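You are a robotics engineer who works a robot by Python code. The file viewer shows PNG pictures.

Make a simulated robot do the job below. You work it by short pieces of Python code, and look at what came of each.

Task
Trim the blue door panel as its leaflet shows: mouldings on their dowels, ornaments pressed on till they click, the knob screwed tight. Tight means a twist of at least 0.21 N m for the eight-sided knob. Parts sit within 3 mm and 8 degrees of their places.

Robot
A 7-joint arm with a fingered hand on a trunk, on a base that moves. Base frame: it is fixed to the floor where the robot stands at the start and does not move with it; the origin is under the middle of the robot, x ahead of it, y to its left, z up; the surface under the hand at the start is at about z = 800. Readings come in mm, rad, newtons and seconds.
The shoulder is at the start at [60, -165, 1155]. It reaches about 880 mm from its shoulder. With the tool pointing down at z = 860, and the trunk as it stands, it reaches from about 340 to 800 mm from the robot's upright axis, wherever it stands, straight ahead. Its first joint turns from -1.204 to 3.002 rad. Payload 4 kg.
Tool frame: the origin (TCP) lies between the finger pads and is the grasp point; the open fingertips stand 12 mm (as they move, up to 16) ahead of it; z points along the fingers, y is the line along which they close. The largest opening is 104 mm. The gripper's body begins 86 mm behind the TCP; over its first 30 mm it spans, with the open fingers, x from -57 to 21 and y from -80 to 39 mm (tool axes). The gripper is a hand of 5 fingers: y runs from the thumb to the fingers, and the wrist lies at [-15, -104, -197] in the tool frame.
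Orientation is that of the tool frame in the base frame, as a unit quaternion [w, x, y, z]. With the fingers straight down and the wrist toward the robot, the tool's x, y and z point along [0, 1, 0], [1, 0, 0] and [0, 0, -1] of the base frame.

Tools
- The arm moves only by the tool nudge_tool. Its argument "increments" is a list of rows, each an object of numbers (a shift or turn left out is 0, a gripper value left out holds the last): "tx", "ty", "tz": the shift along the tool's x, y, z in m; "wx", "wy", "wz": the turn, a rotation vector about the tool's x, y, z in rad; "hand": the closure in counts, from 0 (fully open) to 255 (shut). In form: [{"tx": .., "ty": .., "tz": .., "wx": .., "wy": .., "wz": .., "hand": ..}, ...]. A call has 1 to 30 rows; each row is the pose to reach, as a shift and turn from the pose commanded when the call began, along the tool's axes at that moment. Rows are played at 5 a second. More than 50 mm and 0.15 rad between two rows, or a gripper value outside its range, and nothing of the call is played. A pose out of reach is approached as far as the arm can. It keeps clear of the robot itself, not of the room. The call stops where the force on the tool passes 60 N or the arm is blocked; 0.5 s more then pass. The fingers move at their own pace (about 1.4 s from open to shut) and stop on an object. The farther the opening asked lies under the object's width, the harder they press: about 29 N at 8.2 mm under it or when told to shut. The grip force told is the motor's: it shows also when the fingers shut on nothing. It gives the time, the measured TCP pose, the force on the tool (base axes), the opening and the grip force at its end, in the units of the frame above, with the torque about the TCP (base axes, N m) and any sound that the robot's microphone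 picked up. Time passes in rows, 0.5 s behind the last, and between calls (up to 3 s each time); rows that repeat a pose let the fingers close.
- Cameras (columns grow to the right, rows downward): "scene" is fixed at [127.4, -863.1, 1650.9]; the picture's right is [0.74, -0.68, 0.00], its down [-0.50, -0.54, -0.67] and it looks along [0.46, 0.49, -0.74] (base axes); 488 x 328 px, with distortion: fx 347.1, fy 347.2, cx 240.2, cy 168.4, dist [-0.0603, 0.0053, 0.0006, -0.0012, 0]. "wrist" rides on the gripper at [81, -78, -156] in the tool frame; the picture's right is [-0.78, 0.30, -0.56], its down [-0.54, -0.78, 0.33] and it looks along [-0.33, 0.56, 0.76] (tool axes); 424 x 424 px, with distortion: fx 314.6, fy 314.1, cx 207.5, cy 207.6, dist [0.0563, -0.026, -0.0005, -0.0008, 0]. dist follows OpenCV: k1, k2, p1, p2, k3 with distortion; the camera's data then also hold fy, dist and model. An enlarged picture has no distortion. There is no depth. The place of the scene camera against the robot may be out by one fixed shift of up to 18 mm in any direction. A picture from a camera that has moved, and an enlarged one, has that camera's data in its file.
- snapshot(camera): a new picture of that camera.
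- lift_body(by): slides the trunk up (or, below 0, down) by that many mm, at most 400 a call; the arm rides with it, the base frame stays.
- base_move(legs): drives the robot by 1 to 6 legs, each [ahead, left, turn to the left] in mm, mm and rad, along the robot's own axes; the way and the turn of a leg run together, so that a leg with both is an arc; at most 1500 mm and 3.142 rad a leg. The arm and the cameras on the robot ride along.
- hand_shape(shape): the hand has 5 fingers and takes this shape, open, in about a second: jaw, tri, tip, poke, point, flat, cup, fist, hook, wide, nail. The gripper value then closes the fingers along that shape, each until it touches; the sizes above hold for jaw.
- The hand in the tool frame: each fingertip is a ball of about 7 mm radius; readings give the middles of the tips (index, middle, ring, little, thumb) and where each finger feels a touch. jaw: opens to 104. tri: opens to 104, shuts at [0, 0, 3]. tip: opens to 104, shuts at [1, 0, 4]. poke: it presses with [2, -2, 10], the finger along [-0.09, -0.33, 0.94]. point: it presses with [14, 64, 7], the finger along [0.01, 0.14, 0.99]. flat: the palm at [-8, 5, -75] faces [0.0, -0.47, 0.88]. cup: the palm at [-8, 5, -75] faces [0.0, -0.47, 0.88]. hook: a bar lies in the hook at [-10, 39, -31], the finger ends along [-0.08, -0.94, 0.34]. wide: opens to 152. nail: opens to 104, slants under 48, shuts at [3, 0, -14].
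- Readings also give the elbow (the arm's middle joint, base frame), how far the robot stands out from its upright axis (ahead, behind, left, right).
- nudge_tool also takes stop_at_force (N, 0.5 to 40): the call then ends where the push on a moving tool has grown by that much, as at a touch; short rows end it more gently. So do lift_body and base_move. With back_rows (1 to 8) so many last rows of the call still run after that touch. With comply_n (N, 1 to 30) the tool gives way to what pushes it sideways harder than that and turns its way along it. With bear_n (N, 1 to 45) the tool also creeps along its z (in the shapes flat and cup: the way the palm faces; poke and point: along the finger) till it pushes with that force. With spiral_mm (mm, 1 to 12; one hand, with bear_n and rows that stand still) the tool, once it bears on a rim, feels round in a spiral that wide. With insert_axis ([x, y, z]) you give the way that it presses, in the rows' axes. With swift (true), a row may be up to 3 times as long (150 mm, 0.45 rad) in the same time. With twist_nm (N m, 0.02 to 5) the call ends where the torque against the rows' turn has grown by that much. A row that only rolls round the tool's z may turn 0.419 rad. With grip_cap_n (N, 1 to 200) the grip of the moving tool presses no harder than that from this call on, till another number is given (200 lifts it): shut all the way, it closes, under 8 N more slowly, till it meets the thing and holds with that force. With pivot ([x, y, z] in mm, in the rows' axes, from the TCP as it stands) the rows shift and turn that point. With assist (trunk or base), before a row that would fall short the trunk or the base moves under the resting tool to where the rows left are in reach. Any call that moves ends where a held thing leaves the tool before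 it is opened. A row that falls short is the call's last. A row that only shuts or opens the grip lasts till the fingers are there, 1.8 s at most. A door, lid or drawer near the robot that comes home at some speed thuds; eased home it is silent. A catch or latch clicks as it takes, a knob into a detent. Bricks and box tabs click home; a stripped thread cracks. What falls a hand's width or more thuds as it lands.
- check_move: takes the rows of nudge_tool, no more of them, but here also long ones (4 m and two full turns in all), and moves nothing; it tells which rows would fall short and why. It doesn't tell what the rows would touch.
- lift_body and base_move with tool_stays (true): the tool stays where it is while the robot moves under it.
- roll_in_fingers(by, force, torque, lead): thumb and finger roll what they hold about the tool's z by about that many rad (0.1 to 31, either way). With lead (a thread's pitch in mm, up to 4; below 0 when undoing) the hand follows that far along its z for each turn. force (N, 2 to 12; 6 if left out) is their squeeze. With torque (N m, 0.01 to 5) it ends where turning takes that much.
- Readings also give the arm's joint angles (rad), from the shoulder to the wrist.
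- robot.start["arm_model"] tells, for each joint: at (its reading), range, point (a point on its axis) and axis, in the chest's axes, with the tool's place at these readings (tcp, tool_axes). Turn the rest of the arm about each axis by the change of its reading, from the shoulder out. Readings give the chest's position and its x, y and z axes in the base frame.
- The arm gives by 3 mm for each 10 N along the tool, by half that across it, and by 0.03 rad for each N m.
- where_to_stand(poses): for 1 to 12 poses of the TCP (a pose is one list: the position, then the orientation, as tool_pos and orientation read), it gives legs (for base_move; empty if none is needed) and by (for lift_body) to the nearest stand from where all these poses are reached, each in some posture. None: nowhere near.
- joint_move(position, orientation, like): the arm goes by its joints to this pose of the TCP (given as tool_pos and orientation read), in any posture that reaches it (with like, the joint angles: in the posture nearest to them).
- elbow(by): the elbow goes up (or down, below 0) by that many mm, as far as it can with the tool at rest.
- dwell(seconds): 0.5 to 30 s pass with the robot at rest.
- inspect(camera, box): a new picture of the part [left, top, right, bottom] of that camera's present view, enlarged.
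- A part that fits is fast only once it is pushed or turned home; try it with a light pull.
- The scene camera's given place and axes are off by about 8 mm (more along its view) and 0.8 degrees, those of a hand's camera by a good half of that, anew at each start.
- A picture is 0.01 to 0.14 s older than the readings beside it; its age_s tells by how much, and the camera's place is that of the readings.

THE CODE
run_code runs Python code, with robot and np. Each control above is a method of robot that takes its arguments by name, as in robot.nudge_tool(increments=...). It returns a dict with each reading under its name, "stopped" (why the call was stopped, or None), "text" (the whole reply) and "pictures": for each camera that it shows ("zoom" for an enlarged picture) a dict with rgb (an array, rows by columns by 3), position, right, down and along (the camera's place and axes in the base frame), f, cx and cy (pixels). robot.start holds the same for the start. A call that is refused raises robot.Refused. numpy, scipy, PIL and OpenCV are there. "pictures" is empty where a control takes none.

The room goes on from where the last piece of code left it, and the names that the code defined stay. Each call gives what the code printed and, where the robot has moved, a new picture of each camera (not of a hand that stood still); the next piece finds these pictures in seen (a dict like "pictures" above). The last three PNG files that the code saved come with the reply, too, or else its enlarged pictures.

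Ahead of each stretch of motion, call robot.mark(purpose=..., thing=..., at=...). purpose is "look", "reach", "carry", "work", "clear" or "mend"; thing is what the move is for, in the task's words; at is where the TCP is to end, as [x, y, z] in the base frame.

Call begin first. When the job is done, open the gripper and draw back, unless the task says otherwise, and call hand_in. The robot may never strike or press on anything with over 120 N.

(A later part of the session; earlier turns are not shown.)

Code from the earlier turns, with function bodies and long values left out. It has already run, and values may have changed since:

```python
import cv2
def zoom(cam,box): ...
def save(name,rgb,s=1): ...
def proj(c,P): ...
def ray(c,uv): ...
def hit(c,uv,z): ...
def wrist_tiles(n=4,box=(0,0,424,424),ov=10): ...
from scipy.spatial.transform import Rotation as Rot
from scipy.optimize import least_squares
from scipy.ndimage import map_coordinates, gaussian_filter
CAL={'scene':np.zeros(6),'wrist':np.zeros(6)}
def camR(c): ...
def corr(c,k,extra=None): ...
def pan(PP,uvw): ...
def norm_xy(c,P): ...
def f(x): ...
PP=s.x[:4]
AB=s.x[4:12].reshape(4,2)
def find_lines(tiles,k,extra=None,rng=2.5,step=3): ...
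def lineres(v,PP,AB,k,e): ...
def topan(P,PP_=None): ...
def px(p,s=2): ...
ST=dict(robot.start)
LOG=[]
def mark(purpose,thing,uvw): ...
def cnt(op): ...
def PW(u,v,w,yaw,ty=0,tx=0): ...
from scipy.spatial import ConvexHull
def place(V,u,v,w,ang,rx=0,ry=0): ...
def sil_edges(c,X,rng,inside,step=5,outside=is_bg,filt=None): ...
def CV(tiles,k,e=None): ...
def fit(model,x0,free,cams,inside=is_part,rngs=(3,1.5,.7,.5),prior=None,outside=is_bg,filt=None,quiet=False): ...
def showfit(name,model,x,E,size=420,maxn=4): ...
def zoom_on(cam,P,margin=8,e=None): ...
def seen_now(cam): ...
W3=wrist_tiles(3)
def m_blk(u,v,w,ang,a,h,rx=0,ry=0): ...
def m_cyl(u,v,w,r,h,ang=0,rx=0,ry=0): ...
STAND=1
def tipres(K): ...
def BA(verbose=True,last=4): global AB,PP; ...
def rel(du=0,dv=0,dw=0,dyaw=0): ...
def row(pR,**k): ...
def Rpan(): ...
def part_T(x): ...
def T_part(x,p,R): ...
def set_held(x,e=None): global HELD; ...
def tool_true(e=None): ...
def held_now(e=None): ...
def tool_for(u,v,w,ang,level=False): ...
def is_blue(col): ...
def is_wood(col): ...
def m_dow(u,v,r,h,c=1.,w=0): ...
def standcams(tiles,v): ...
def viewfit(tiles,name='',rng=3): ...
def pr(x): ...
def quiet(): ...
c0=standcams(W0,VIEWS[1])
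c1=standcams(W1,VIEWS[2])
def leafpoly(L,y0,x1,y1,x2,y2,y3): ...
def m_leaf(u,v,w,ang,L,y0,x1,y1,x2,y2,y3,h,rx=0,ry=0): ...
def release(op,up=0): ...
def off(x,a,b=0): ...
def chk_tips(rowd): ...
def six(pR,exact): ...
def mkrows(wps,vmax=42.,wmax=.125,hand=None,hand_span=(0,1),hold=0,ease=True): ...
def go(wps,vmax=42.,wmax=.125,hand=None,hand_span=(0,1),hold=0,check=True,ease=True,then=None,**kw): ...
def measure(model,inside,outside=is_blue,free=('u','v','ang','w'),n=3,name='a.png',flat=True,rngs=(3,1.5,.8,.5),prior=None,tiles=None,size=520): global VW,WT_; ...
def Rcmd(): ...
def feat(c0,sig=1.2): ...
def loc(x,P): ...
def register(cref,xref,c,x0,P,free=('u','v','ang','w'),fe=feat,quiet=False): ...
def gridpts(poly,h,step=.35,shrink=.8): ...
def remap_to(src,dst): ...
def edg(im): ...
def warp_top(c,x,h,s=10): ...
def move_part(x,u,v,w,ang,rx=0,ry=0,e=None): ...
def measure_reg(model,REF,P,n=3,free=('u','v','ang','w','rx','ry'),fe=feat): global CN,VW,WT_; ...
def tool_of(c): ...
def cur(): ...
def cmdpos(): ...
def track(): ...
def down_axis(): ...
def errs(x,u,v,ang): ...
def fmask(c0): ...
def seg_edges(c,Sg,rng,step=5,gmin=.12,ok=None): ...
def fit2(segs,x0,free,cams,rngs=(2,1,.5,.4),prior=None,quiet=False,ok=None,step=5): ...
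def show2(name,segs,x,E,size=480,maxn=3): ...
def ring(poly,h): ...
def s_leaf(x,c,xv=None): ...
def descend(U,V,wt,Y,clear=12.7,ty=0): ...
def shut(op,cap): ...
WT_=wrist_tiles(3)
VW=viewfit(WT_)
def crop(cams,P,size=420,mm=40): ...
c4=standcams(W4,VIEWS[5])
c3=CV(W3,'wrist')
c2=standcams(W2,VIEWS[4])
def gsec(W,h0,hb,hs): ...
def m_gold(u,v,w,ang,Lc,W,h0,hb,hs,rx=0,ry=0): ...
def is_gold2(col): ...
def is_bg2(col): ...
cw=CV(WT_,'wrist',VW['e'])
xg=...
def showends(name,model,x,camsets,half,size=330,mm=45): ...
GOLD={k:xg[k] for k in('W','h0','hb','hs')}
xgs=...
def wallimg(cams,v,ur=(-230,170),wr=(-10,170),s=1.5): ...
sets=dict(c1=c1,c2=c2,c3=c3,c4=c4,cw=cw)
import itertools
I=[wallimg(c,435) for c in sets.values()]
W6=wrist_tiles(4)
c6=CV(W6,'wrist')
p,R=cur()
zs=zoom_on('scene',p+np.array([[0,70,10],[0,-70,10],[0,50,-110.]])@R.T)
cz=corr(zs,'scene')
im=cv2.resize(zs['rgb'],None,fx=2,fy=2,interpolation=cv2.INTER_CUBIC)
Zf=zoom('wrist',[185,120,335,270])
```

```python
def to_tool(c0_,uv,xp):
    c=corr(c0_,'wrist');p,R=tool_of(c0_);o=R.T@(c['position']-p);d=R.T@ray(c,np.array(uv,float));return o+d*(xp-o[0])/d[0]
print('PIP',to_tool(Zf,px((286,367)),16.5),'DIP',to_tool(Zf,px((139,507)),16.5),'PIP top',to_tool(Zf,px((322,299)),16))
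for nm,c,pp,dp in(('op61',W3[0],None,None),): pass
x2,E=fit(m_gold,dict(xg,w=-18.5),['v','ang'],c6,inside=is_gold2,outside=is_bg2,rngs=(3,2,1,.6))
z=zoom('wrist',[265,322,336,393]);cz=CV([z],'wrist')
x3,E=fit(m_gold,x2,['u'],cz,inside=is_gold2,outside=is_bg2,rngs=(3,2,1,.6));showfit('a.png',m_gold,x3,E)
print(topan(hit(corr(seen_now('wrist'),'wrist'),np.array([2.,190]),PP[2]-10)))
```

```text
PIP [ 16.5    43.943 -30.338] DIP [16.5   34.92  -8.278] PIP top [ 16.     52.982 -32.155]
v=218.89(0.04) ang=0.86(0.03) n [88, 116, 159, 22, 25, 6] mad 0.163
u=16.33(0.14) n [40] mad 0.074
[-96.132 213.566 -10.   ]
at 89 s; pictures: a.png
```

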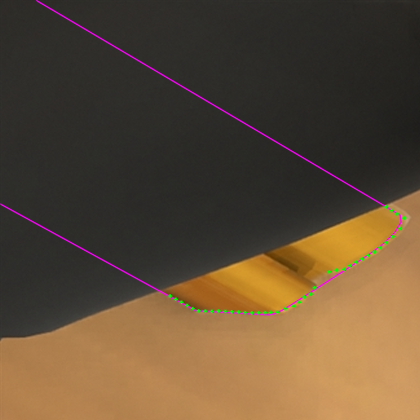

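```python
def s_blk(x,c,xv=None): a=x['a'];return loc(x,ring([(a,a),(-a,a),(-a,-a),(a,-a)],x['h']))
def marks(cs_):
    xb_,_=fit2(s_blk,dict(u=-123,v=355,w=-18.5,ang=41.6,a=20.7,h=16.5),['u','v','ang'],cs_,rngs=(4,2,1,.5))
    xr__,_=fit(m_cyl,dict(u=-56,v=388,w=-18.5,r=11.3,h=10.5),['u','v'],cs_,inside=is_gold2,outside=is_bg2,rngs=(4,2,1,.5))
    xs_,_=fit(m_gold,dict(xgs,w=-18.5),['u','v'],cs_,inside=is_gold2,outside=is_bg2,rngs=(3,2,1,.5))
    return np.array([[xb_['u'],xb_['v']],[xr__['u'],xr__['v']],[xs_['u'],xs_['v']]])
M0=marks(c6);xbar=dict(x3)
descend(xbar['u'],xbar['v'],-18.5,xbar['ang'],clear=12.5)
shut(0,24);print(ST['fingertips'])
W7=wrist_tiles(4);c7=CV(W7,'wrist');M1=marks(c7);print(M1-M0)
x4,E=fit(m_gold,xbar,['v','ang'],c7,inside=is_gold2,outside=is_bg2,rngs=(3,2,1,.6));x5,E=fit(m_gold,x4,['v','ang','w'],c7,inside=is_gold2,outside=is_bg2,rngs=(1,.6))
showfit('a.png',m_gold,x4,E)
```

```text
u=-122.55(0.03) v=356.52(0.03) ang=41.40(0.12) n [52, 52] mad 0.032
u=-56.46(0.08) v=391.80(0.14) n [45] mad 0.082
u=63.36(0.12) v=389.17(0.06) n [1, 116] mad 0.074
t=90.2 pan [ 14.71 219.59  -4.84] yaw 0.98 tilt [-0.12 -0.06] F [-0.4, 0.0, -0.5] T [0.0, 0.0, -0.01] w 33.8 g 0.0 stop: None
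   > joints allow a turn about the tool's z of: [2.269, -2.618]
t=91.9 pan [ 14.7  219.46  -4.62] yaw 1.01 tilt [-0.13 -0.05] F [0.0, -0.7, 0.9] T [-0.03, -0.01, 0.03] w 11.1 g 24.3 stop: None
   > mean force: [0.24, 0.0, 0.2]
   > touch: [[8.6, 7.9, 3.5], [-11.1, 7.4, 4.0], -, -, [0.5, -7.9, 3.0]]
   > joints allow a turn about the tool's z of: [2.269, -2.618]
[[7.9, 12.0, 3.9], [-10.8, 11.7, 4.1], [-24.8, -6.7, -59.2], [-36.5, -7.4, -65.0], [-0.5, -13.4, 2.5]]
u=-122.61(0.04) v=355.67(0.04) ang=41.64(0.14) n [26, 54] mad 0.020
u=-56.64(0.06) v=391.15(0.11) n [53, 10] mad 0.042
u=63.20(0.10) v=389.06(0.05) n [30, 113, 8] mad 0.071
[[-0.057 -0.85 ]
 [-0.185 -0.647]
 [-0.165 -0.103]]
v=220.38(0.03) ang=-1.86(0.02) n [157, 26, 44, 139, 15, 32, 43] mad 0.170
v=218.41(0.13) ang=-1.68(0.02) w=-14.05(0.29) n [156, 26, 45, 135, 16, 31, 28] mad 0.091
at 92 s; pictures: scene, wrist, a.png
```

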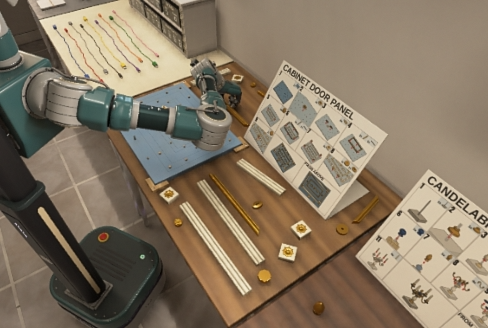

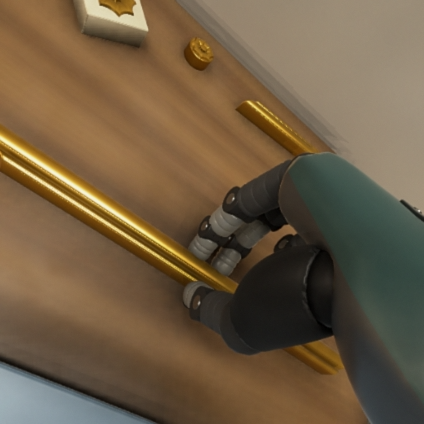

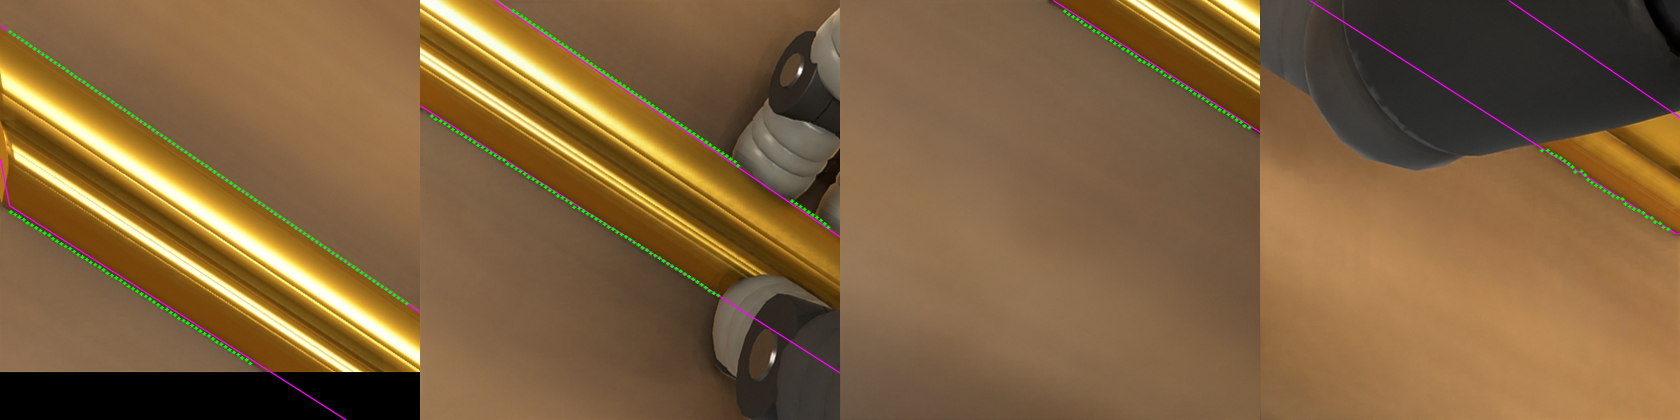

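```python
def gold_tiles(x,e=None,n=5):
    o=[]
    for a in np.linspace(-1,1,n):
        P=loc(x,np.array([[a*x['Lc']+d,y,h] for d in(-12,12) for y in(-10,10) for h in(0,14)]));uv=proj(corr(seen_now('wrist'),'wrist',e),P)
        if (uv.max(0)>4).all() and (uv.min(0)<420).all(): o.append(zoom_on('wrist',P,e=e))
    return o
G7=CV(gold_tiles(x4),'wrist')
x5,E=fit(m_gold,dict(x4,w=-18.5,Lc=126.9),['u','v','ang','W','h0','hb'],G7+c7,inside=is_gold2,outside=is_bg2,rngs=(2,1,.6,.5),prior=dict(W=.3,h0=.5))
showends('a.png',m_gold,x5,[(G7,-1),(G7,1)],124,size=600,mm=40)
x6,E=fit(m_gold,dict(x5,rx=0,ry=0),['u','v','w','ang','ry','rx','hb'],G7+c7,inside=is_gold2,outside=is_bg2,rngs=(1,.6,.5),prior=dict(rx=1))
```

```text
u=16.88(0.22) v=220.15(0.06) ang=-1.78(0.01) W=16.28(0.13) h0=10.28(0.34) hb=2.82(0.63) n [127, 162, 71, 21, 81, 157, 26, 46, 137, 17, 32, 44] mad 0.078
u=17.19(0.33) v=220.00(0.15) w=-18.36(0.37) ang=-1.73(0.08) ry=0.10(0.17) rx=-1.66(1.02) hb=2.18(0.38) n [127, 161, 74, 21, 82, 156, 27, 46, 137, 17, 31, 46] mad 0.077
at 92 s; pictures: a.png
```

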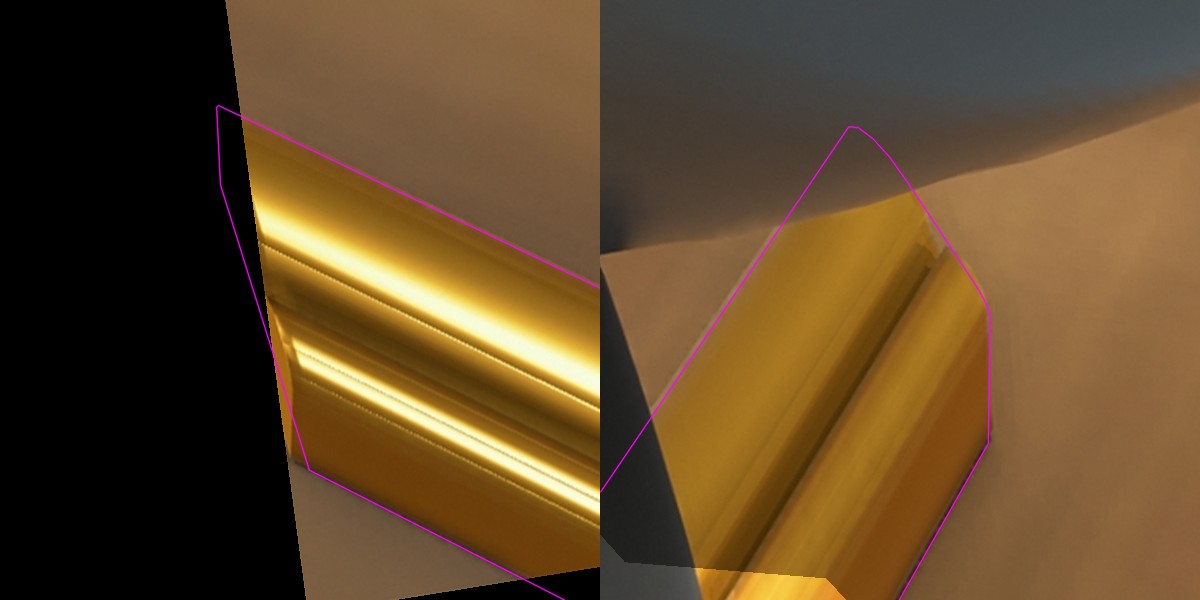

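```python
def mkseg(model,extra=None):
    def segs(x,c,xv=None):
        xv=x if xv is None else xv
        Xv=model(**xv);dep=(Xv-c['position'])@c['along'];cc=dict(c);al=Xv.mean(0)-c['position'];al/=np.linalg.norm(al);rt=np.cross(al,[0.01,0.02,1.]);rt/=np.linalg.norm(rt)
        cc.update(right=rt,down=np.cross(al,rt),along=al,dist=None);hv=ConvexHull(proj(cc,Xv)).vertices;X=model(**x);S=np.stack([X[hv],X[np.roll(hv,-1)]],1)
        if extra is not None: S=np.concatenate([S,extra(x,c,xv)])
        return S
    return segs
def ex_gold(x,c,xv):
    p,R=part_T(xv);o=R.T@(c['position']-p);y=np.sign(o[1])*x['W']/2
    return loc(x,np.array([[[s*(x['Lc']+y),y,.8],[s*(x['Lc']+y),y,x['h0']-.8]] for s in(-1,1)]))
s_gold=mkseg(m_gold,ex_gold)
x6,E=fit2(s_gold,dict(x5,w=-17.6,W=16,h0=10,hb=3.8,u=16.3),['u','v','w','ang','hb','W','hs'],G7+c7,rngs=(1.5,1,.6,.4),prior=dict(W=.3,hs=.5),gmin=None) if False else fit2(s_gold,dict(x5,w=-17.6,W=16,h0=10,hb=3.8,u=16.3,v=219.7),['u','v','w','ang','hb','hs'],G7+c7,rngs=(1.2,.8,.6,.4),prior=dict(hs=.5))
showends('a.png',m_gold,x6,[(G7,-1),(G7,1)],124,size=500,mm=40);show2('b.png',s_gold,x6,[e for e in E if e[0] in (G7[0],G7[-1])] if False else E[:1]+E[4:5]+E[1:2])
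set_held(x6);GOLD={k:x6[k] for k in('W','h0','hb','hs')}
```

```text
u=11.93(0.47) v=218.40(0.16) w=-13.73(0.43) ang=-1.68(0.01) hb=2.12(0.27) hs=0.72(0.22) n [127, 164, 115, 23, 88, 157, 27, 46, 153, 26, 31, 43] mad 0.080
in hand [ 2.81 -1.01  9.11] [  0.04   0.13 177.31]
at 92 s; pictures: a.png, b.png
```

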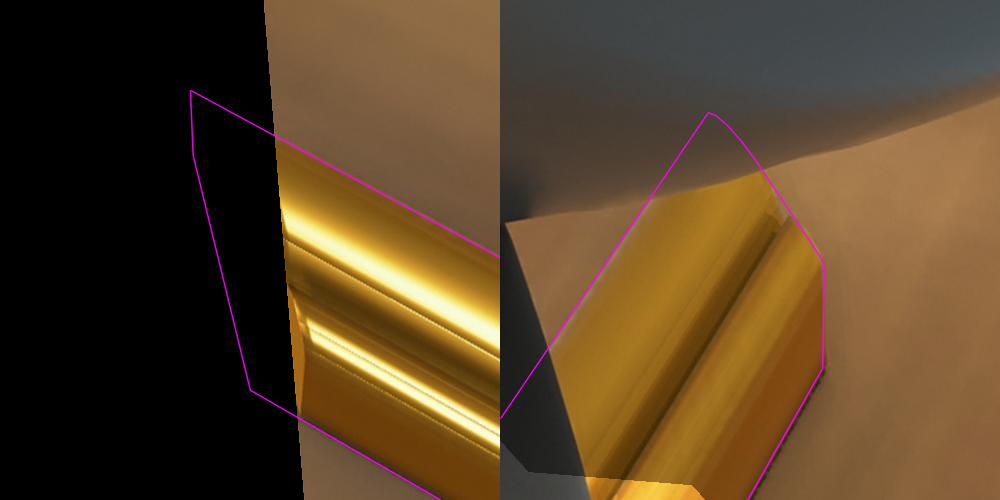

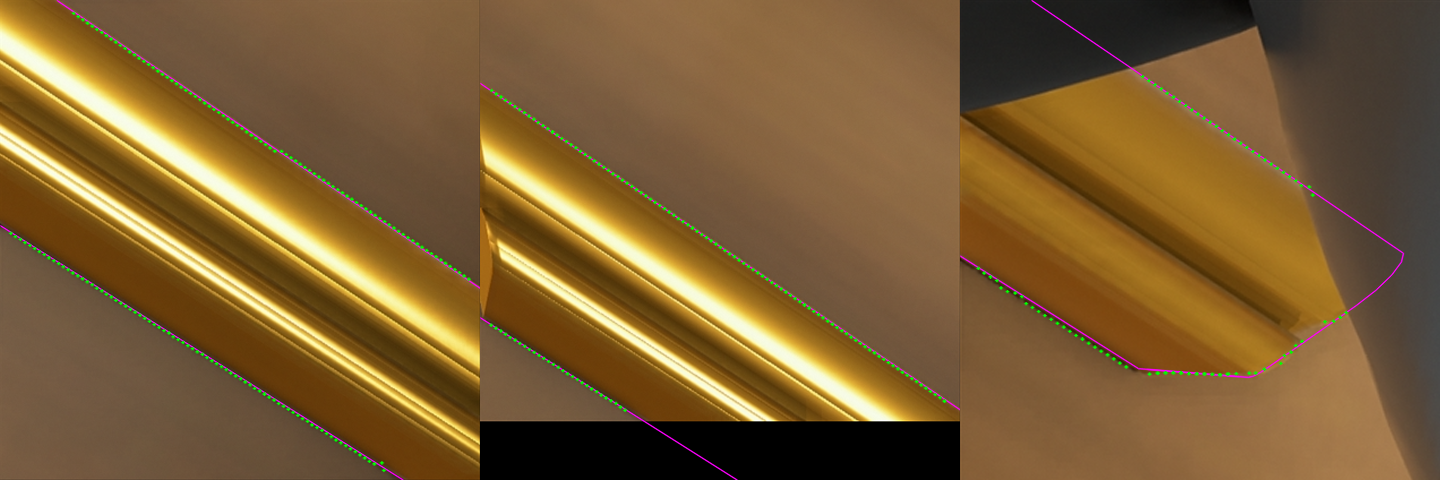

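```python
x6,E=fit2(s_gold,dict(x5,w=-17.6,W=16,h0=10,hb=3.5,hs=1.3,u=16.4,v=219.7),['u','v','ang','hb','W'],G7+c7,rngs=(1.,.6,.4),prior=dict(W=.3))
set_held(x6);GOLD={k:x6[k] for k in('W','h0','hb','hs')};XG7=dict(x6)
mark('carry','long gold moulding',[-2,62,12])
go([rel(0,0,26),tool_for(6,120,26,0,True),tool_for(0,62.2,14,0)])
WT_=wrist_tiles(4);VW=viewfit(WT_);e=VW['e'];xh=held_now(e);pr({k:xh[k] for k in('u','v','w','ang','rx','ry')})
G8=CV(gold_tiles(xh,e),'wrist',e)
xa,E=fit2(s_gold,xh,['u','v','ang'],G8,rngs=(2,1,.6,.4))
showends('a.png',m_gold,xa,[(G8,-1),(G8,1)],124,size=500,mm=40)
A=[remap_to(G7[i],G8[i]) for i in(0,2,4)];save('b.png',np.hstack([np.dstack([edg(a),edg(G8[i]['rgb']),edg(G8[i]['rgb'])]) for a,i in zip(A,(0,2,4))]))
```

```text
u=16.67(0.11) v=220.03(0.03) ang=-1.68(0.01) hb=2.48(0.25) W=16.45(0.05) n [126, 164, 116, 23, 88, 155, 27, 46, 154, 25, 31, 45] mad 0.084
in hand [-1.95  0.55 12.98] [  0.04   0.13 177.31]
t=93.8 pan [-1.67 59.72 22.53] yaw 2.72 tilt [-0.26  0.22] F [0.0, -0.2, -0.6] T [0.0, 0.0, -0.01] w 8.7 g 23.9 stop: None
   > touch: [[9.9, 7.2, 4.8], [-10.0, 7.2, 4.0], -, -, [0.6, -9.2, 2.4]]
   > joints allow a turn about the tool's z of: [1.396, -4.363]
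view 147 mad 0.015 [ 0.111  0.255  0.032  1.112 -0.521  1.131]
{'u': 0.31, 'v': 60.42, 'w': 9.46, 'ang': 0.02, 'rx': 0.32, 'ry': -0.04}
u=2.08(0.22) v=59.98(0.01) ang=1.38(0.01) n [110, 165, 89, 26, 48] mad 0.016
at 94 s; pictures: scene, wrist, a.png, b.png
```

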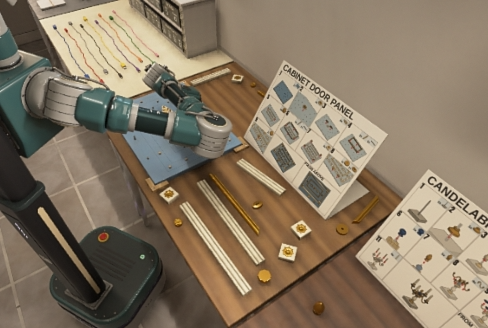

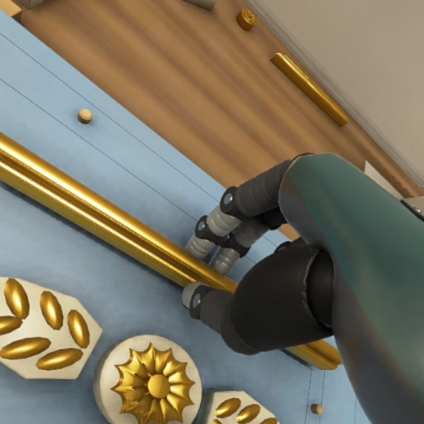

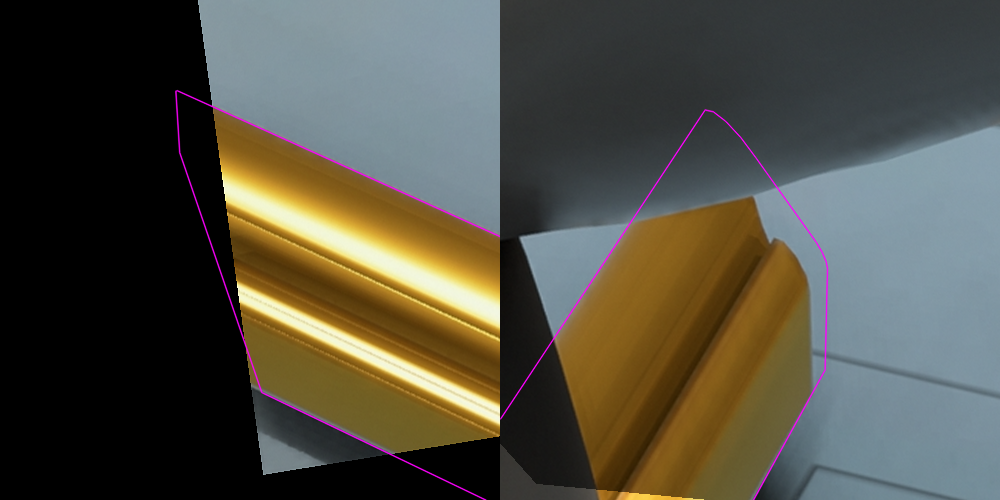

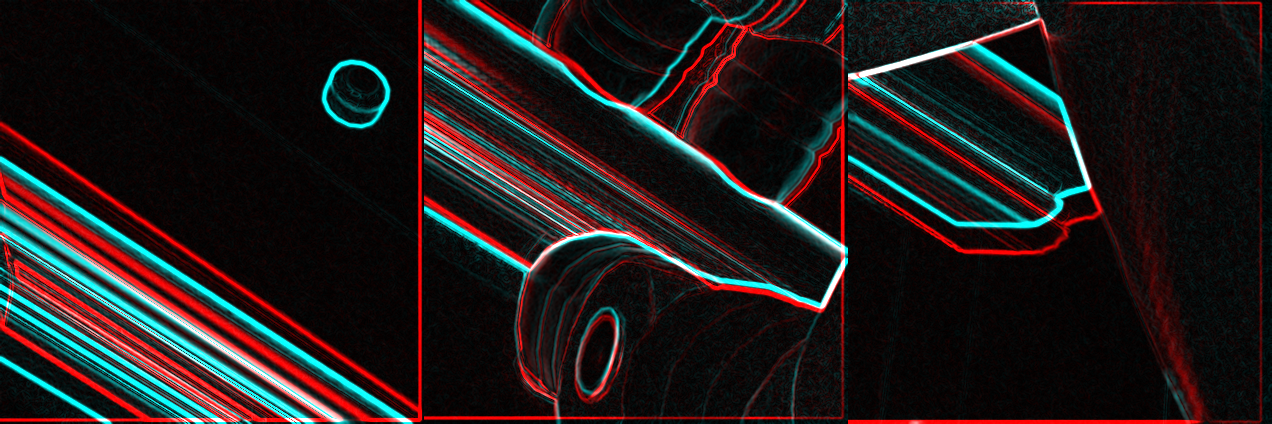

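```python
xb_,E=fit2(s_gold,dict(xa,u=xh['u']),['v','ang','ry'],G8,rngs=(3,2,1,.6,.4))
showends('a.png',m_gold,xb_,[(G8,-1),(G8,1)],124,size=500,mm=40)
zs=zoom('scene',[130,80,250,160]);cz=corr(zs,'scene');im=cv2.resize(zs['rgb'],None,fx=2,fy=2,interpolation=cv2.INTER_CUBIC);uv=proj(cz,m_gold(**xb_))*2+.5
cv2.polylines(im,[(uv[ConvexHull(uv).vertices]*16).astype(np.int32)],True,(255,0,255),1,cv2.LINE_AA,4);save('b.png',im);print(ST['fingertips'],LOG[-2]['fingertips'])
```

```text
v=59.93(0.01) ang=1.67(0.02) ry=0.56(0.03) n [112, 166, 90, 26, 75] mad 0.040
[[10.2, 10.1, 3.9], [-9.6, 10.5, 3.7], [-26.2, -4.8, -66.6], [-37.1, -4.5, -71.1], [-0.1, -13.9, 3.1]] [[7.9, 12.0, 3.9], [-10.8, 11.7, 4.1], [-24.8, -6.7, -59.2], [-36.5, -7.4, -65.0], [-0.5, -13.4, 2.5]]
at 94 s; pictures: a.png, b.png
```

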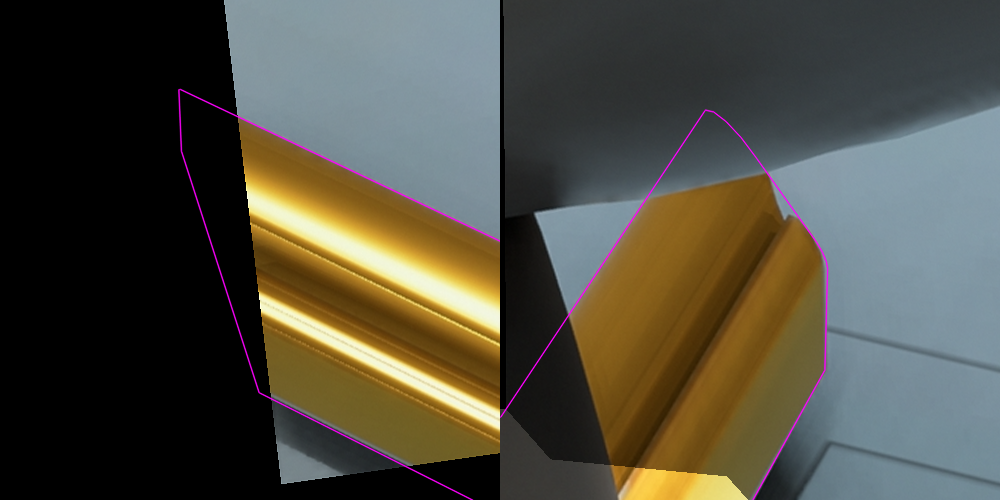

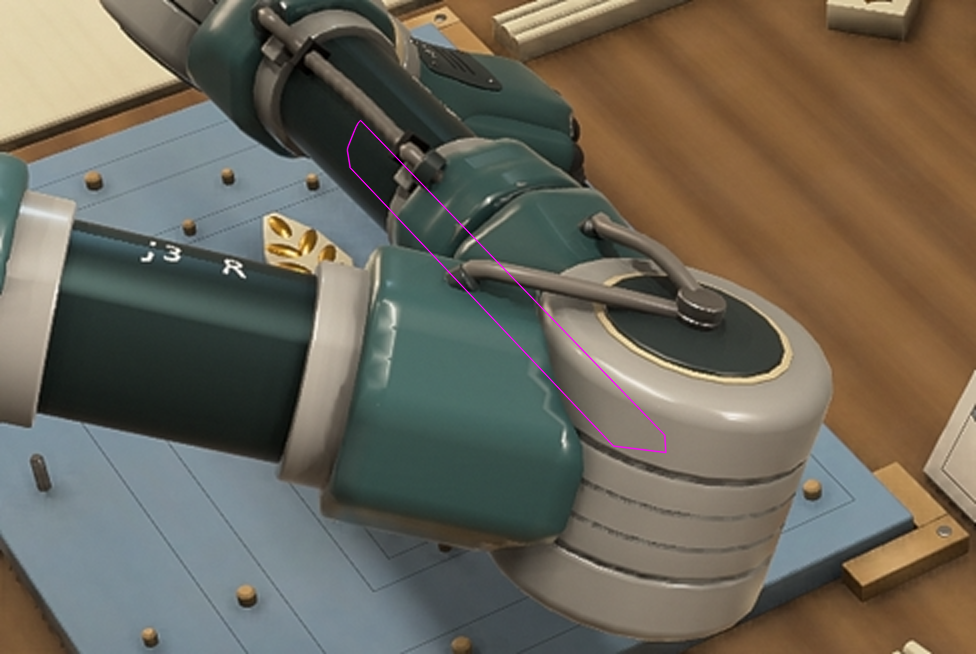

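```python
def six(pR,exact):
    p0,Rm=cur()
    if exact:
        Rc=Rcmd();return np.r_[Rc.T@(np.asarray(pR[0])-cmdpos()),Rot.from_matrix(Rc.T@pR[1]).as_rotvec()]
    return np.r_[Rm.T@(np.asarray(pR[0])-p0),Rot.from_matrix(Rm.T@pR[1]).as_rotvec()]
_CP={}
def cmdpos():
    k=ST['clock']
    if k not in _CP: _CP[k]=(chk_tips(dict(tx=0.))[0]-np.array(ST['fingertips'])@Rcmd().T).mean(0)
    return _CP[k]
def measure_bar(segs,model,free=('v','ang','ry'),n=4,tiles=None,rngs=(2,1,.6,.4),prior=None,show=True):
    global VW,WT_,GN
    WT_=wrist_tiles(n);VW=viewfit(WT_);e=VW['e'];xh=held_now(e)
    GN=CV((tiles or gold_tiles)(xh,e),'wrist',e)
    x,E=fit2(segs,xh,list(free),GN,rngs=rngs,prior=prior);pr({k:x[k] for k in('u','v','w','ang','rx','ry')});set_held(x,e)
    if show: showends('a.png',model,x,[(GN,-1),(GN,1)],x['Lc']-3,size=400,mm=40)
    return x
set_held(xb_,VW['e']);mark('work','long gold moulding',[-2,62,12])
go([move_part(xb_,0,62.2,9,0)],vmax=5,check=False)
xb=measure_bar(s_gold,m_gold)
```

```text
in hand [-1.93  0.05 12.98] [  0.05   0.73 178.95]
t=94.5 pan [-1.12 63.35 23.43] yaw 1.03 tilt [-0.88 -0.45] F [-0.2, 0.3, -0.2] T [-0.03, 0.01, -0.01] w 8.7 g 24.3 stop: None
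   > touch: [[10.4, 6.5, 4.2], [-10.3, 6.7, 4.1], -, -, [-0.1, -9.3, 3.1]]
   > joints allow a turn about the tool's z of: [1.396, -4.363]
view 145 mad 0.010 [-0.183  0.283 -0.071 -0.541 -0.308  2.47 ]
v=62.91(0.01) ang=-0.15(0.02) ry=-0.09(0.04) n [122, 166, 89, 21, 76] mad 0.044
{'u': 0.91, 'v': 62.91, 'w': 10.23, 'ang': -0.15, 'rx': -0.37, 'ry': -0.09}
in hand [-1.93  0.07 12.98] [  0.05   0.71 178.94]
at 95 s; pictures: scene, wrist, a.png
```

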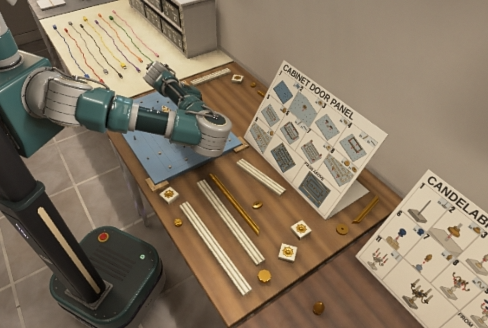

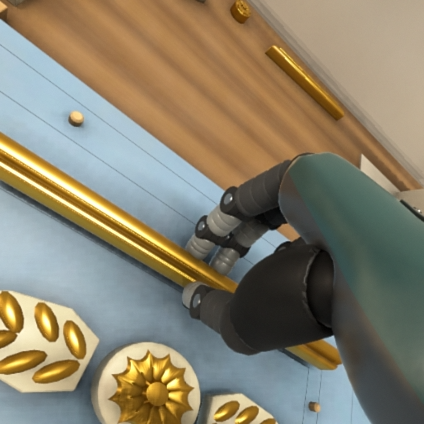

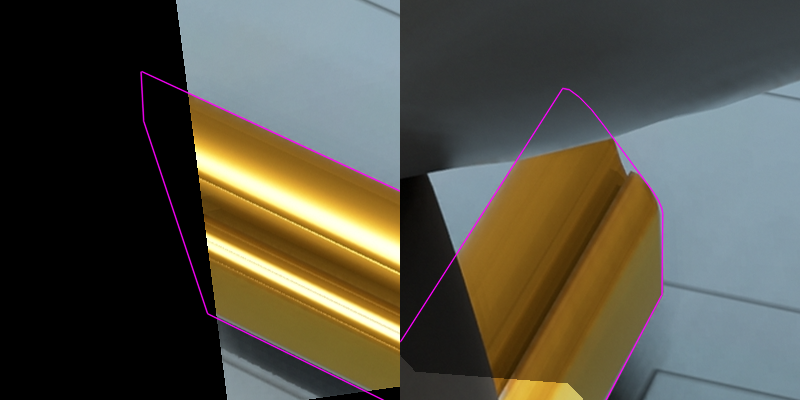

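```python
DOW={}
for s_ in(-1,1):
    DOW['ros%d'%s_]=(s_*153.3,0,3)
    for t_ in(-1,1):
        DOW['gl%d%d'%(s_,t_)]=(s_*85.2,t_*62.1,3);DOW['gs%d%d'%(s_,t_)]=(s_*127.3,t_*32.05,3);DOW['wl%d%d'%(s_,t_)]=(s_*110.27,t_*115.22,4)
        DOW['ws%d%d'%(s_,t_)]=(s_*185.38,t_*55.1,4);DOW['b%d%d'%(s_,t_)]=(s_*185.38,t_*115.22,4)
def viewfit(tiles,name='',rng=3,e0=None):
    v={'k':'wrist','cam':{a:b for a,b in tiles[0].items() if a not in('rgb','g','fi','fm')},'e':np.zeros(6) if e0 is None else e0,'name':name,'stand':STAND}
    for it,(rg,rd) in enumerate(((rng,rng),(1.,.7))):
        v['obs']=find_lines(tiles,'wrist',extra=v['e'],rng=rg);D=[]
        for c in CV(tiles,'wrist',v['e']):
            for k,(u_,v_,r_) in DOW.items():
                X=m_dow(u_,v_,r_-.02,5.8);es=sil_edges(c,X,rd,is_wood,outside=is_blue)
                if len(es)>=14:
                    Q=np.array([q[2] for q in es]);D.append((X[[q[0] for q in es]],X[[q[1] for q in es]],np.c_[(Q[:,0]-c['cx'])/c['f'],(Q[:,1]-c['cy'])/c['f']],c['f']/es[0][3],k))
        def dres(e):
            c=corr(v['cam'],'wrist',e);o=[]
            for A,B,Q,dep,k in D:
                a=norm_xy(c,A);d=norm_xy(c,B)-a;d/=np.linalg.norm(d,axis=1)[:,None];q=Q-a;o.append((q[:,0]*d[:,1]-q[:,1]*d[:,0])*dep)
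            return o
        def rob(q,n): q=q/.1;return np.sign(q)*np.sqrt(2*np.log1p(q*q/2))*min(1,np.sqrt(n/max(1,len(q))))
        def f(e):
            r=[rob(q,4) for q in dres(e)]+[e/np.r_[.8,.8,.8,.002,.002,.002]]
            if len(v['obs']): r.append(rob(lineres(v,PP,AB,CAL['wrist'],e),60))
            return np.concatenate(r)
        s=least_squares(f,v['e'],x_scale='jac');v['e']=s.x
    cov=np.linalg.inv(s.jac.T@s.jac);R=camR(v['cam']);pt=R.T@(tool_of(v['cam'])[0]-v['cam']['position']);J=Rpan().T@R@np.c_[np.eye(3),-np.array([[0,-pt[2],pt[1]],[pt[2],0,-pt[0]],[-pt[1],pt[0],0]])]
    print('view: lines',len(v['obs']),'mad %.3f'%(np.median(np.abs(lineres(v,PP,AB,CAL['wrist'],v['e']))) if len(v['obs']) else 0),'dowels',len(set(d[4] for d in D)),'mad %.3f'%(np.median(np.abs(np.concatenate(dres(v['e'])))) if D else 0),'e',(v['e']*[1,1,1,1e3,1e3,1e3]).round(1),'sd tcp',np.sqrt(np.diag(J@cov@J.T)).round(2));return v
DOW.pop('gl11');DOW.pop('gl-11')
xb=measure_bar(s_gold,m_gold,show=False)
if np.hypot(*errs(xb,0,62.15,0)[:2])<1.6:
    go([move_part(xb,0,62.15,7.2,0),move_part(xb,0,62.15,-2.5,0)],vmax=2,check=False,ease=False,stop_at_force=6)
    xb=measure_bar(s_gold,m_gold)
```

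```text
view: lines 144 mad 0.012 dowels 2 mad 0.052 e [-0.2  0.6  0.3  0.2  0.8  3. ] sd tcp [0.07 0.06 0.07]
v=63.03(0.01) ang=-0.17(0.02) ry=-0.10(0.04) n [122, 166, 88, 21, 76] mad 0.044
{'u': 1.26, 'v': 63.03, 'w': 9.95, 'ang': -0.17, 'rx': -0.3, 'ry': -0.1}
in hand [-1.93  0.07 12.98] [  0.05   0.72 178.95]
t=96.3 pan [-3.67 63.56 19.04] yaw 1.07 tilt [-0.73  0.24] F [0.3, 0.9, 0.1] T [0.03, 0.02, 0.04] w 9.5 g 23.9 stop: stopped in row 7: the force on the tool changed by as much as was asked; the commanded pose now lies on the row's line, as far along as the tool got
   > touch: [[8.8, 6.9, 2.4], [-14.9, 4.9, 3.1], -, -, [-2.4, -10.0, 2.9]]
   > joints allow a turn about the tool's z of: [1.396, -4.363]
   > stopped in row 7: the force on the tool changed by as much as was asked; the commanded pose now lies on the row's line, as far along as the tool got
view: lines 158 mad 0.014 dowels 2 mad 0.046 e [ 0.   1.2 -0.1 -0.6  0.8  2.9] sd tcp [0.07 0.04 0.06]
v=61.54(0.02) ang=0.65(0.03) ry=0.97(0.08) n [62, 158, 88, 15, 38] mad 0.114
{'u': -0.82, 'v': 61.54, 'w': 5.77, 'ang': 0.65, 'rx': 0.36, 'ry': 0.97}
in hand [-1.91 -1.05 12.98] [  0.06   1.65 179.73]
at 96 s; pictures: scene, wrist, a.png
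```

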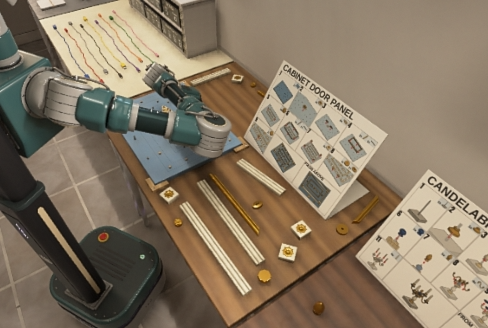

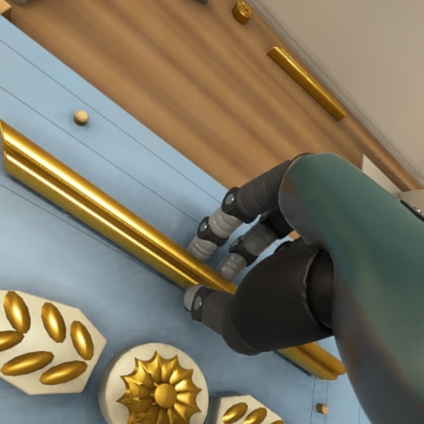

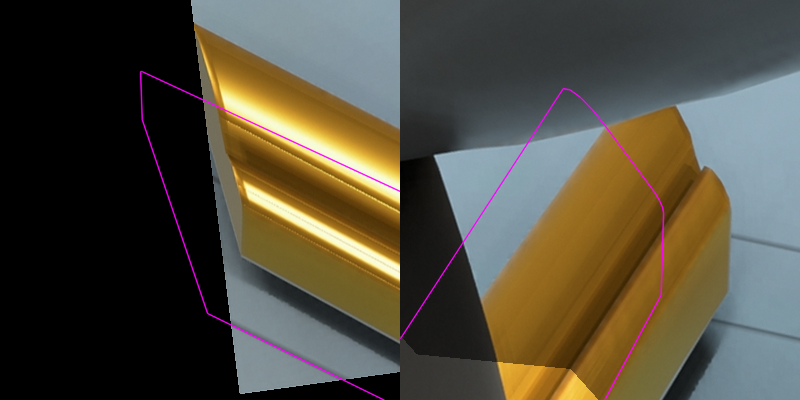

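```python
e=VW['e'];vl=crop(GN,loc(xb,np.array([-(xb['Lc']-3),0,6.])),400,40);vr=crop(GN,loc(xb,np.array([(xb['Lc']-3),0,6.])),400,40)
for w_ in(4,6,8):
    A=topan(hit(vl,np.array([241.,257]),PP[2]+w_));B=topan(hit(vr,np.array([327.,292]),PP[2]+w_));print(A,B,np.linalg.norm(A-B))
A=topan(hit(vl,np.array([241.,257]),PP[2]+6));B=topan(hit(vr,np.array([327.,292]),PP[2]+6));m=(A+B)/2;an=np.degrees(np.arctan2(*(B-A)[1::-1]))
x0=dict(xb,u=m[0],v=m[1]+8.2,w=6,ang=an,ry=0,rx=0);GN=CV(gold_tiles(x0,e),'wrist',e)
xc,E=fit2(s_gold,x0,['u','v','w','ang'],GN,rngs=(1.5,1,.6,.4))
xd,E=fit2(s_gold,xc,['u','v','w','ang','ry','rx'],GN,rngs=(.6,.4),prior=dict(rx=2))
showends('a.png',m_gold,xd,[(GN,-1),(GN,1)],124,size=500,mm=40);print(ST['fingertips'])
```

```text
[-120.042   60.701    4.   ] [120.181  48.488   4.   ] 240.53331909863934
[-119.637   59.845    6.   ] [117.743  47.777   6.   ] 237.68625083546286
[-119.232   58.989    8.   ] [115.305  47.065   8.   ] 234.8391825722864
u=1.37(0.05) v=62.47(0.02) w=4.63(0.05) ang=-2.93(0.01) n [150, 164, 86, 26, 101] mad 0.015
u=1.30(0.08) v=62.48(0.04) w=4.71(0.12) ang=-2.94(0.04) ry=-0.02(0.08) rx=0.45(0.40) n [146, 163, 86, 27, 102] mad 0.011
[[8.6, 10.9, 2.8], [-14.6, 9.7, 3.0], [-25.3, -3.7, -65.7], [-37.1, -4.5, -71.1], [-0.4, -14.1, 2.2]]
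at 96 s; pictures: a.png
```

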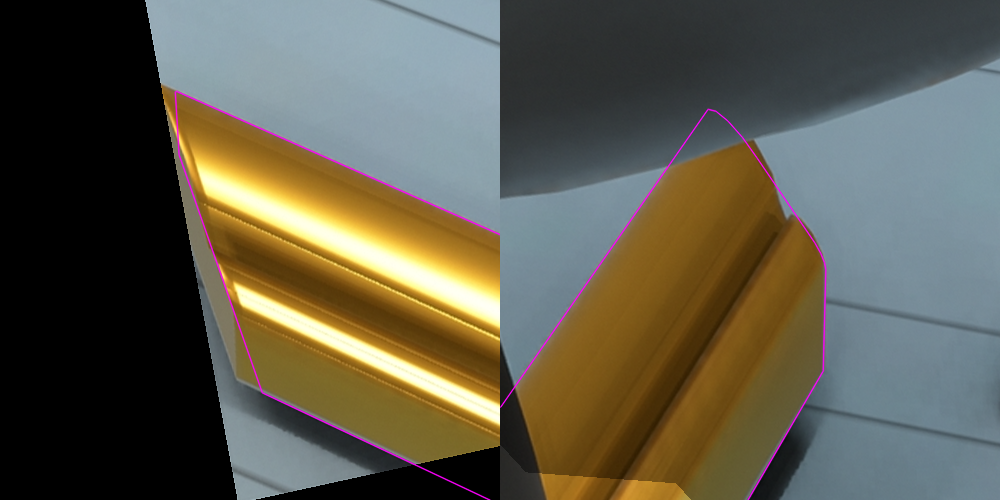

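```python
xc,E=fit2(s_gold,dict(x0,u=-.5,v=62.,w=6.0,W=16.1),['u','v','ang','W','hb','hs','Lc'],GN,rngs=(.8,.6,.4),prior=dict(W=.15,Lc=.3,hs=.5))
GOLD={k:xc[k] for k in('W','h0','hb','hs')};set_held(xc,e)
mark('mend','long gold moulding',[-2,62,20])
go([move_part(xc,0,62.15,8.5,0)],vmax=5,wmax=.03,check=False,grip_cap_n=12,hold=1);print(ST['fingertips'])
xb=measure_bar(s_gold,m_gold,free=('u','v','ang','ry'),rngs=(4,2,1,.6,.4),prior=dict(u=1))
```

```text
u=-0.51(0.05) v=61.80(0.03) ang=-2.93(0.01) W=16.04(0.05) hb=3.44(0.24) hs=1.53(0.25) Lc=126.96(0.07) n [138, 162, 88, 26, 100] mad 0.010
in hand [-2.22 -0.79 12.76] [ -0.34   0.67 176.16]
t=97.6 pan [-3.11 61.5  20.02] yaw 3.97 tilt [-0.78 -0.05] F [-0.8, -0.3, -0.4] T [-0.02, 0.0, 0.01] w 10.3 g 12.3 stop: None
   > touch: [[6.7, 5.9, 3.5], [-8.0, 7.2, 4.3], -, -, [-2.1, -10.3, 2.4]]
   > joints allow a turn about the tool's z of: [1.396, -4.363]
[[8.0, 10.3, 3.0], [-6.7, 11.1, 5.0], [-25.3, -3.7, -65.7], [-37.1, -4.5, -71.1], [-2.1, -15.4, 2.9]]
view: lines 182 mad 0.013 dowels 2 mad 0.041 e [ 0.8  0.1 -0.1  0.9  0.7  1.3] sd tcp [0.07 0.04 0.07]
u=-4.68(0.22) v=59.74(0.02) ang=-5.95(0.11) ry=-14.24(0.23) n [27, 74, 80, 27, 50] mad 0.107
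{'u': -4.68, 'v': 59.74, 'w': 7.86, 'ang': -5.95, 'rx': -0.26, 'ry': -14.24}
in hand [ 2.53 -1.94 12.69] [ -0.43 -13.5  170.16]
at 98 s; pictures: scene, wrist, a.png
```

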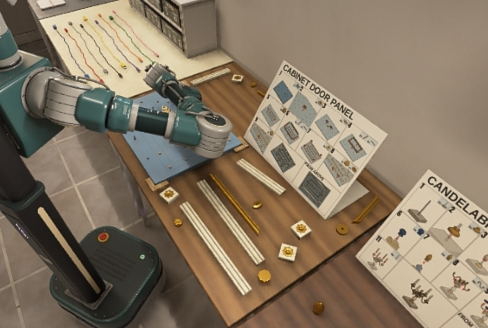

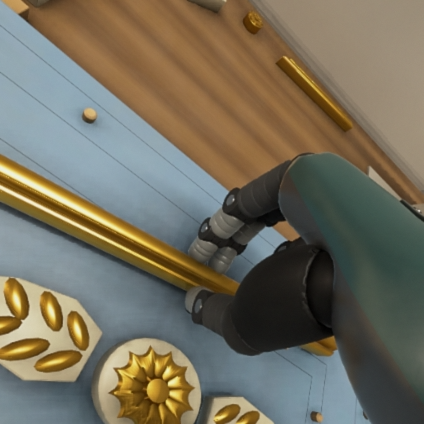

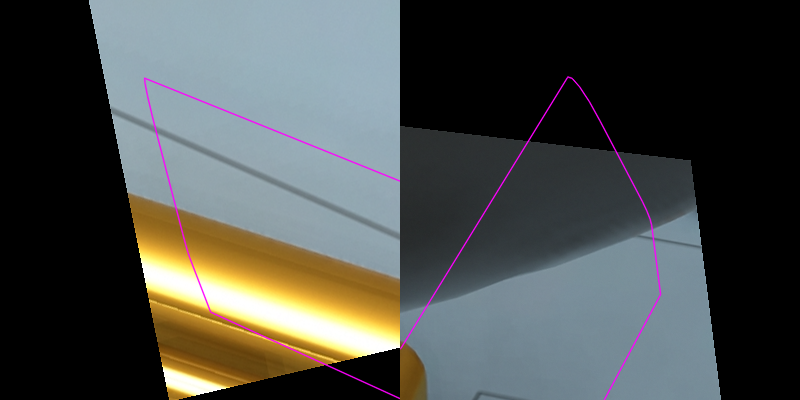

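```python
def goldness(c0_):
    if 'gn' not in c0_:
        a=cv2.GaussianBlur(c0_['rgb'],(0,0),1.).astype(float)+3;c0_['gn']=((a[...,2]/a[...,1]<.6)&(a[...,0]>a[...,1]*.95)&(a[...,0]>45)|((a[...,0]>235)&(a[...,1]>225))).astype(np.float32)
    return c0_['gn']
def whiteness(c0_):
    if 'wn' not in c0_:
        a=cv2.GaussianBlur(c0_['rgb'],(0,0),1.).astype(float)+3;rb=(a[...,0]-a[...,2])/a[...,0];c0_['wn']=(((a[...,1]/a[...,0]>.87)&(rb>.1)&(a[...,0]>60))|(a.min(2)>215)).astype(np.float32)
    return c0_['wn']
def coarse(model,x,cams,ness,dv=8,da=9,keys=('v','ang')):
    c=cams[0];best=None;M=ness(c['src']);M=cv2.resize(M,None,fx=1,fy=1)
    def score(xx):
        uv=proj(c,model(**xx));m=np.zeros(M.shape,np.uint8);cv2.fillConvexPoly(m,(uv[ConvexHull(uv).vertices]*16).astype(np.int32),1,cv2.LINE_8,4);return (M[m>0]-.35).sum()
    for it in range(2):
        G=[(a,b) for a in np.linspace(-dv,dv,13) for b in np.linspace(-da,da,19)]
        t=np.radians(x['ang']);mk=lambda a,b:dict(x,u=x['u']-a*np.sin(t),v=x['v']+a*np.cos(t),ang=x['ang']+b)
        x=mk(*max(G,key=lambda g:score(mk(*g))));dv/=6;da/=9
    return x
def bar_refit(xh,e,segs=None,model=None,ness=None,free=('v','ang'),prior=None,show=True,tiles=None):
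    global GN
    segs=segs or s_gold;model=model or m_gold;ness=ness or goldness
    z=zoom('wrist',[0,20,380,400]);x=coarse(model,xh,CV([z],'wrist',e),ness)
    GN=CV((tiles or gold_tiles)(x,e),'wrist',e)
    x,E=fit2(segs,x,list(free),GN,rngs=(2,1,.6,.4),prior=prior)
    if show: showends('a.png',model,x,[(GN,-1),(GN,1)],x['Lc']-3,size=400,mm=40)
    return x
set_held(xc,e);HELD=(np.array([-2.22,-.79,12.76]),np.diag([1,-1,-1.])@Rot.from_euler('xyz',[-.34,.67,176.16],degrees=True).as_matrix(),dict(xc))
e=VW['e'];xh=held_now(e);pr(xh)
xb=bar_refit(xh,e,free=('u','v','ang'));xb2,E=fit2(s_gold,xb,['u','v','ang','ry','w'],GN,rngs=(.6,.4),prior=dict(w=.7))
```

```text
in hand [-1.69  1.21 13.74] [ -0.09   0.73 173.27]
{'u': -0.02, 'v': 61.21, 'w': 7.86, 'ang': 0.09, 'Lc': 126.96, 'W': 16.04, 'h0': 10.0, 'hb': 3.44, 'hs': 1.53, 'rx': -0.26, 'ry': -0.08}
u=-6.74(0.14) v=60.31(0.03) ang=6.97(0.01) n [118, 175, 101, 9, 46] mad 0.042
u=-1.92(0.61) v=60.81(0.15) ang=7.72(0.06) ry=1.54(0.15) w=8.05(0.20) n [117, 176, 101, 9, 47] mad 0.009
at 98 s; pictures: a.png
```

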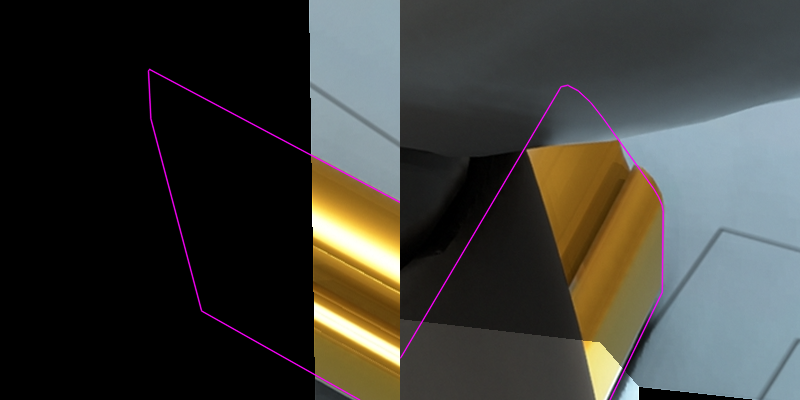

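```python
xb=xb2;set_held(xb,e)
go([move_part(xb,xb['u'],xb['v'],11,xb['ang']-.5),move_part(xb,0,62.15,9.5,0)],vmax=4,wmax=.04,check=False);print(ST['fingertips'])
def measure_bar(segs=None,model=None,ness=None,free=('u','v','ang','ry','w'),prior=dict(w=.5,u=1.5),n=4,show=True,tiles=None):
    global VW,WT_
    WT_=wrist_tiles(n);VW=viewfit(WT_);e=VW['e'];xh=held_now(e)
    x=bar_refit(xh,e,segs,model,ness,free,prior,show,tiles);set_held(x,e);return x
xb=measure_bar()
```

```text
in hand [-0.3  -1.07 12.54] [  -0.24    2.3  -176.21]
t=99.0 pan [-1.79 64.11 21.74] yaw -3.31 tilt [-2.05  0.27] F [0.7, -0.5, 0.4] T [0.02, -0.03, 0.0] w 11.2 g 12.2 stop: None
   > touch: [[8.7, 6.8, 2.6], [-9.1, 5.7, 3.4], -, -, [-1.1, -10.2, 3.1]]
   > joints allow a turn about the tool's z of: [1.222, -4.538]
[[7.2, 10.7, 3.6], [-8.8, 11.2, 3.4], [-25.3, -3.7, -65.7], [-37.1, -4.5, -71.1], [-0.1, -14.7, 3.2]]
view: lines 178 mad 0.011 dowels 2 mad 0.032 e [ 0.7  0.6 -0.4  1.5 -0.4 -0.7] sd tcp [0.07 0.03 0.06]
u=-4.31(0.39) v=63.35(0.05) ang=-5.07(0.05) ry=-1.96(0.10) w=9.22(0.13) n [118, 168, 96, 19, 62] mad 0.009
in hand [ 3.45 -0.73 12.93] [ -0.44   0.07 178.17]
at 99 s; pictures: scene, wrist, a.png
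```

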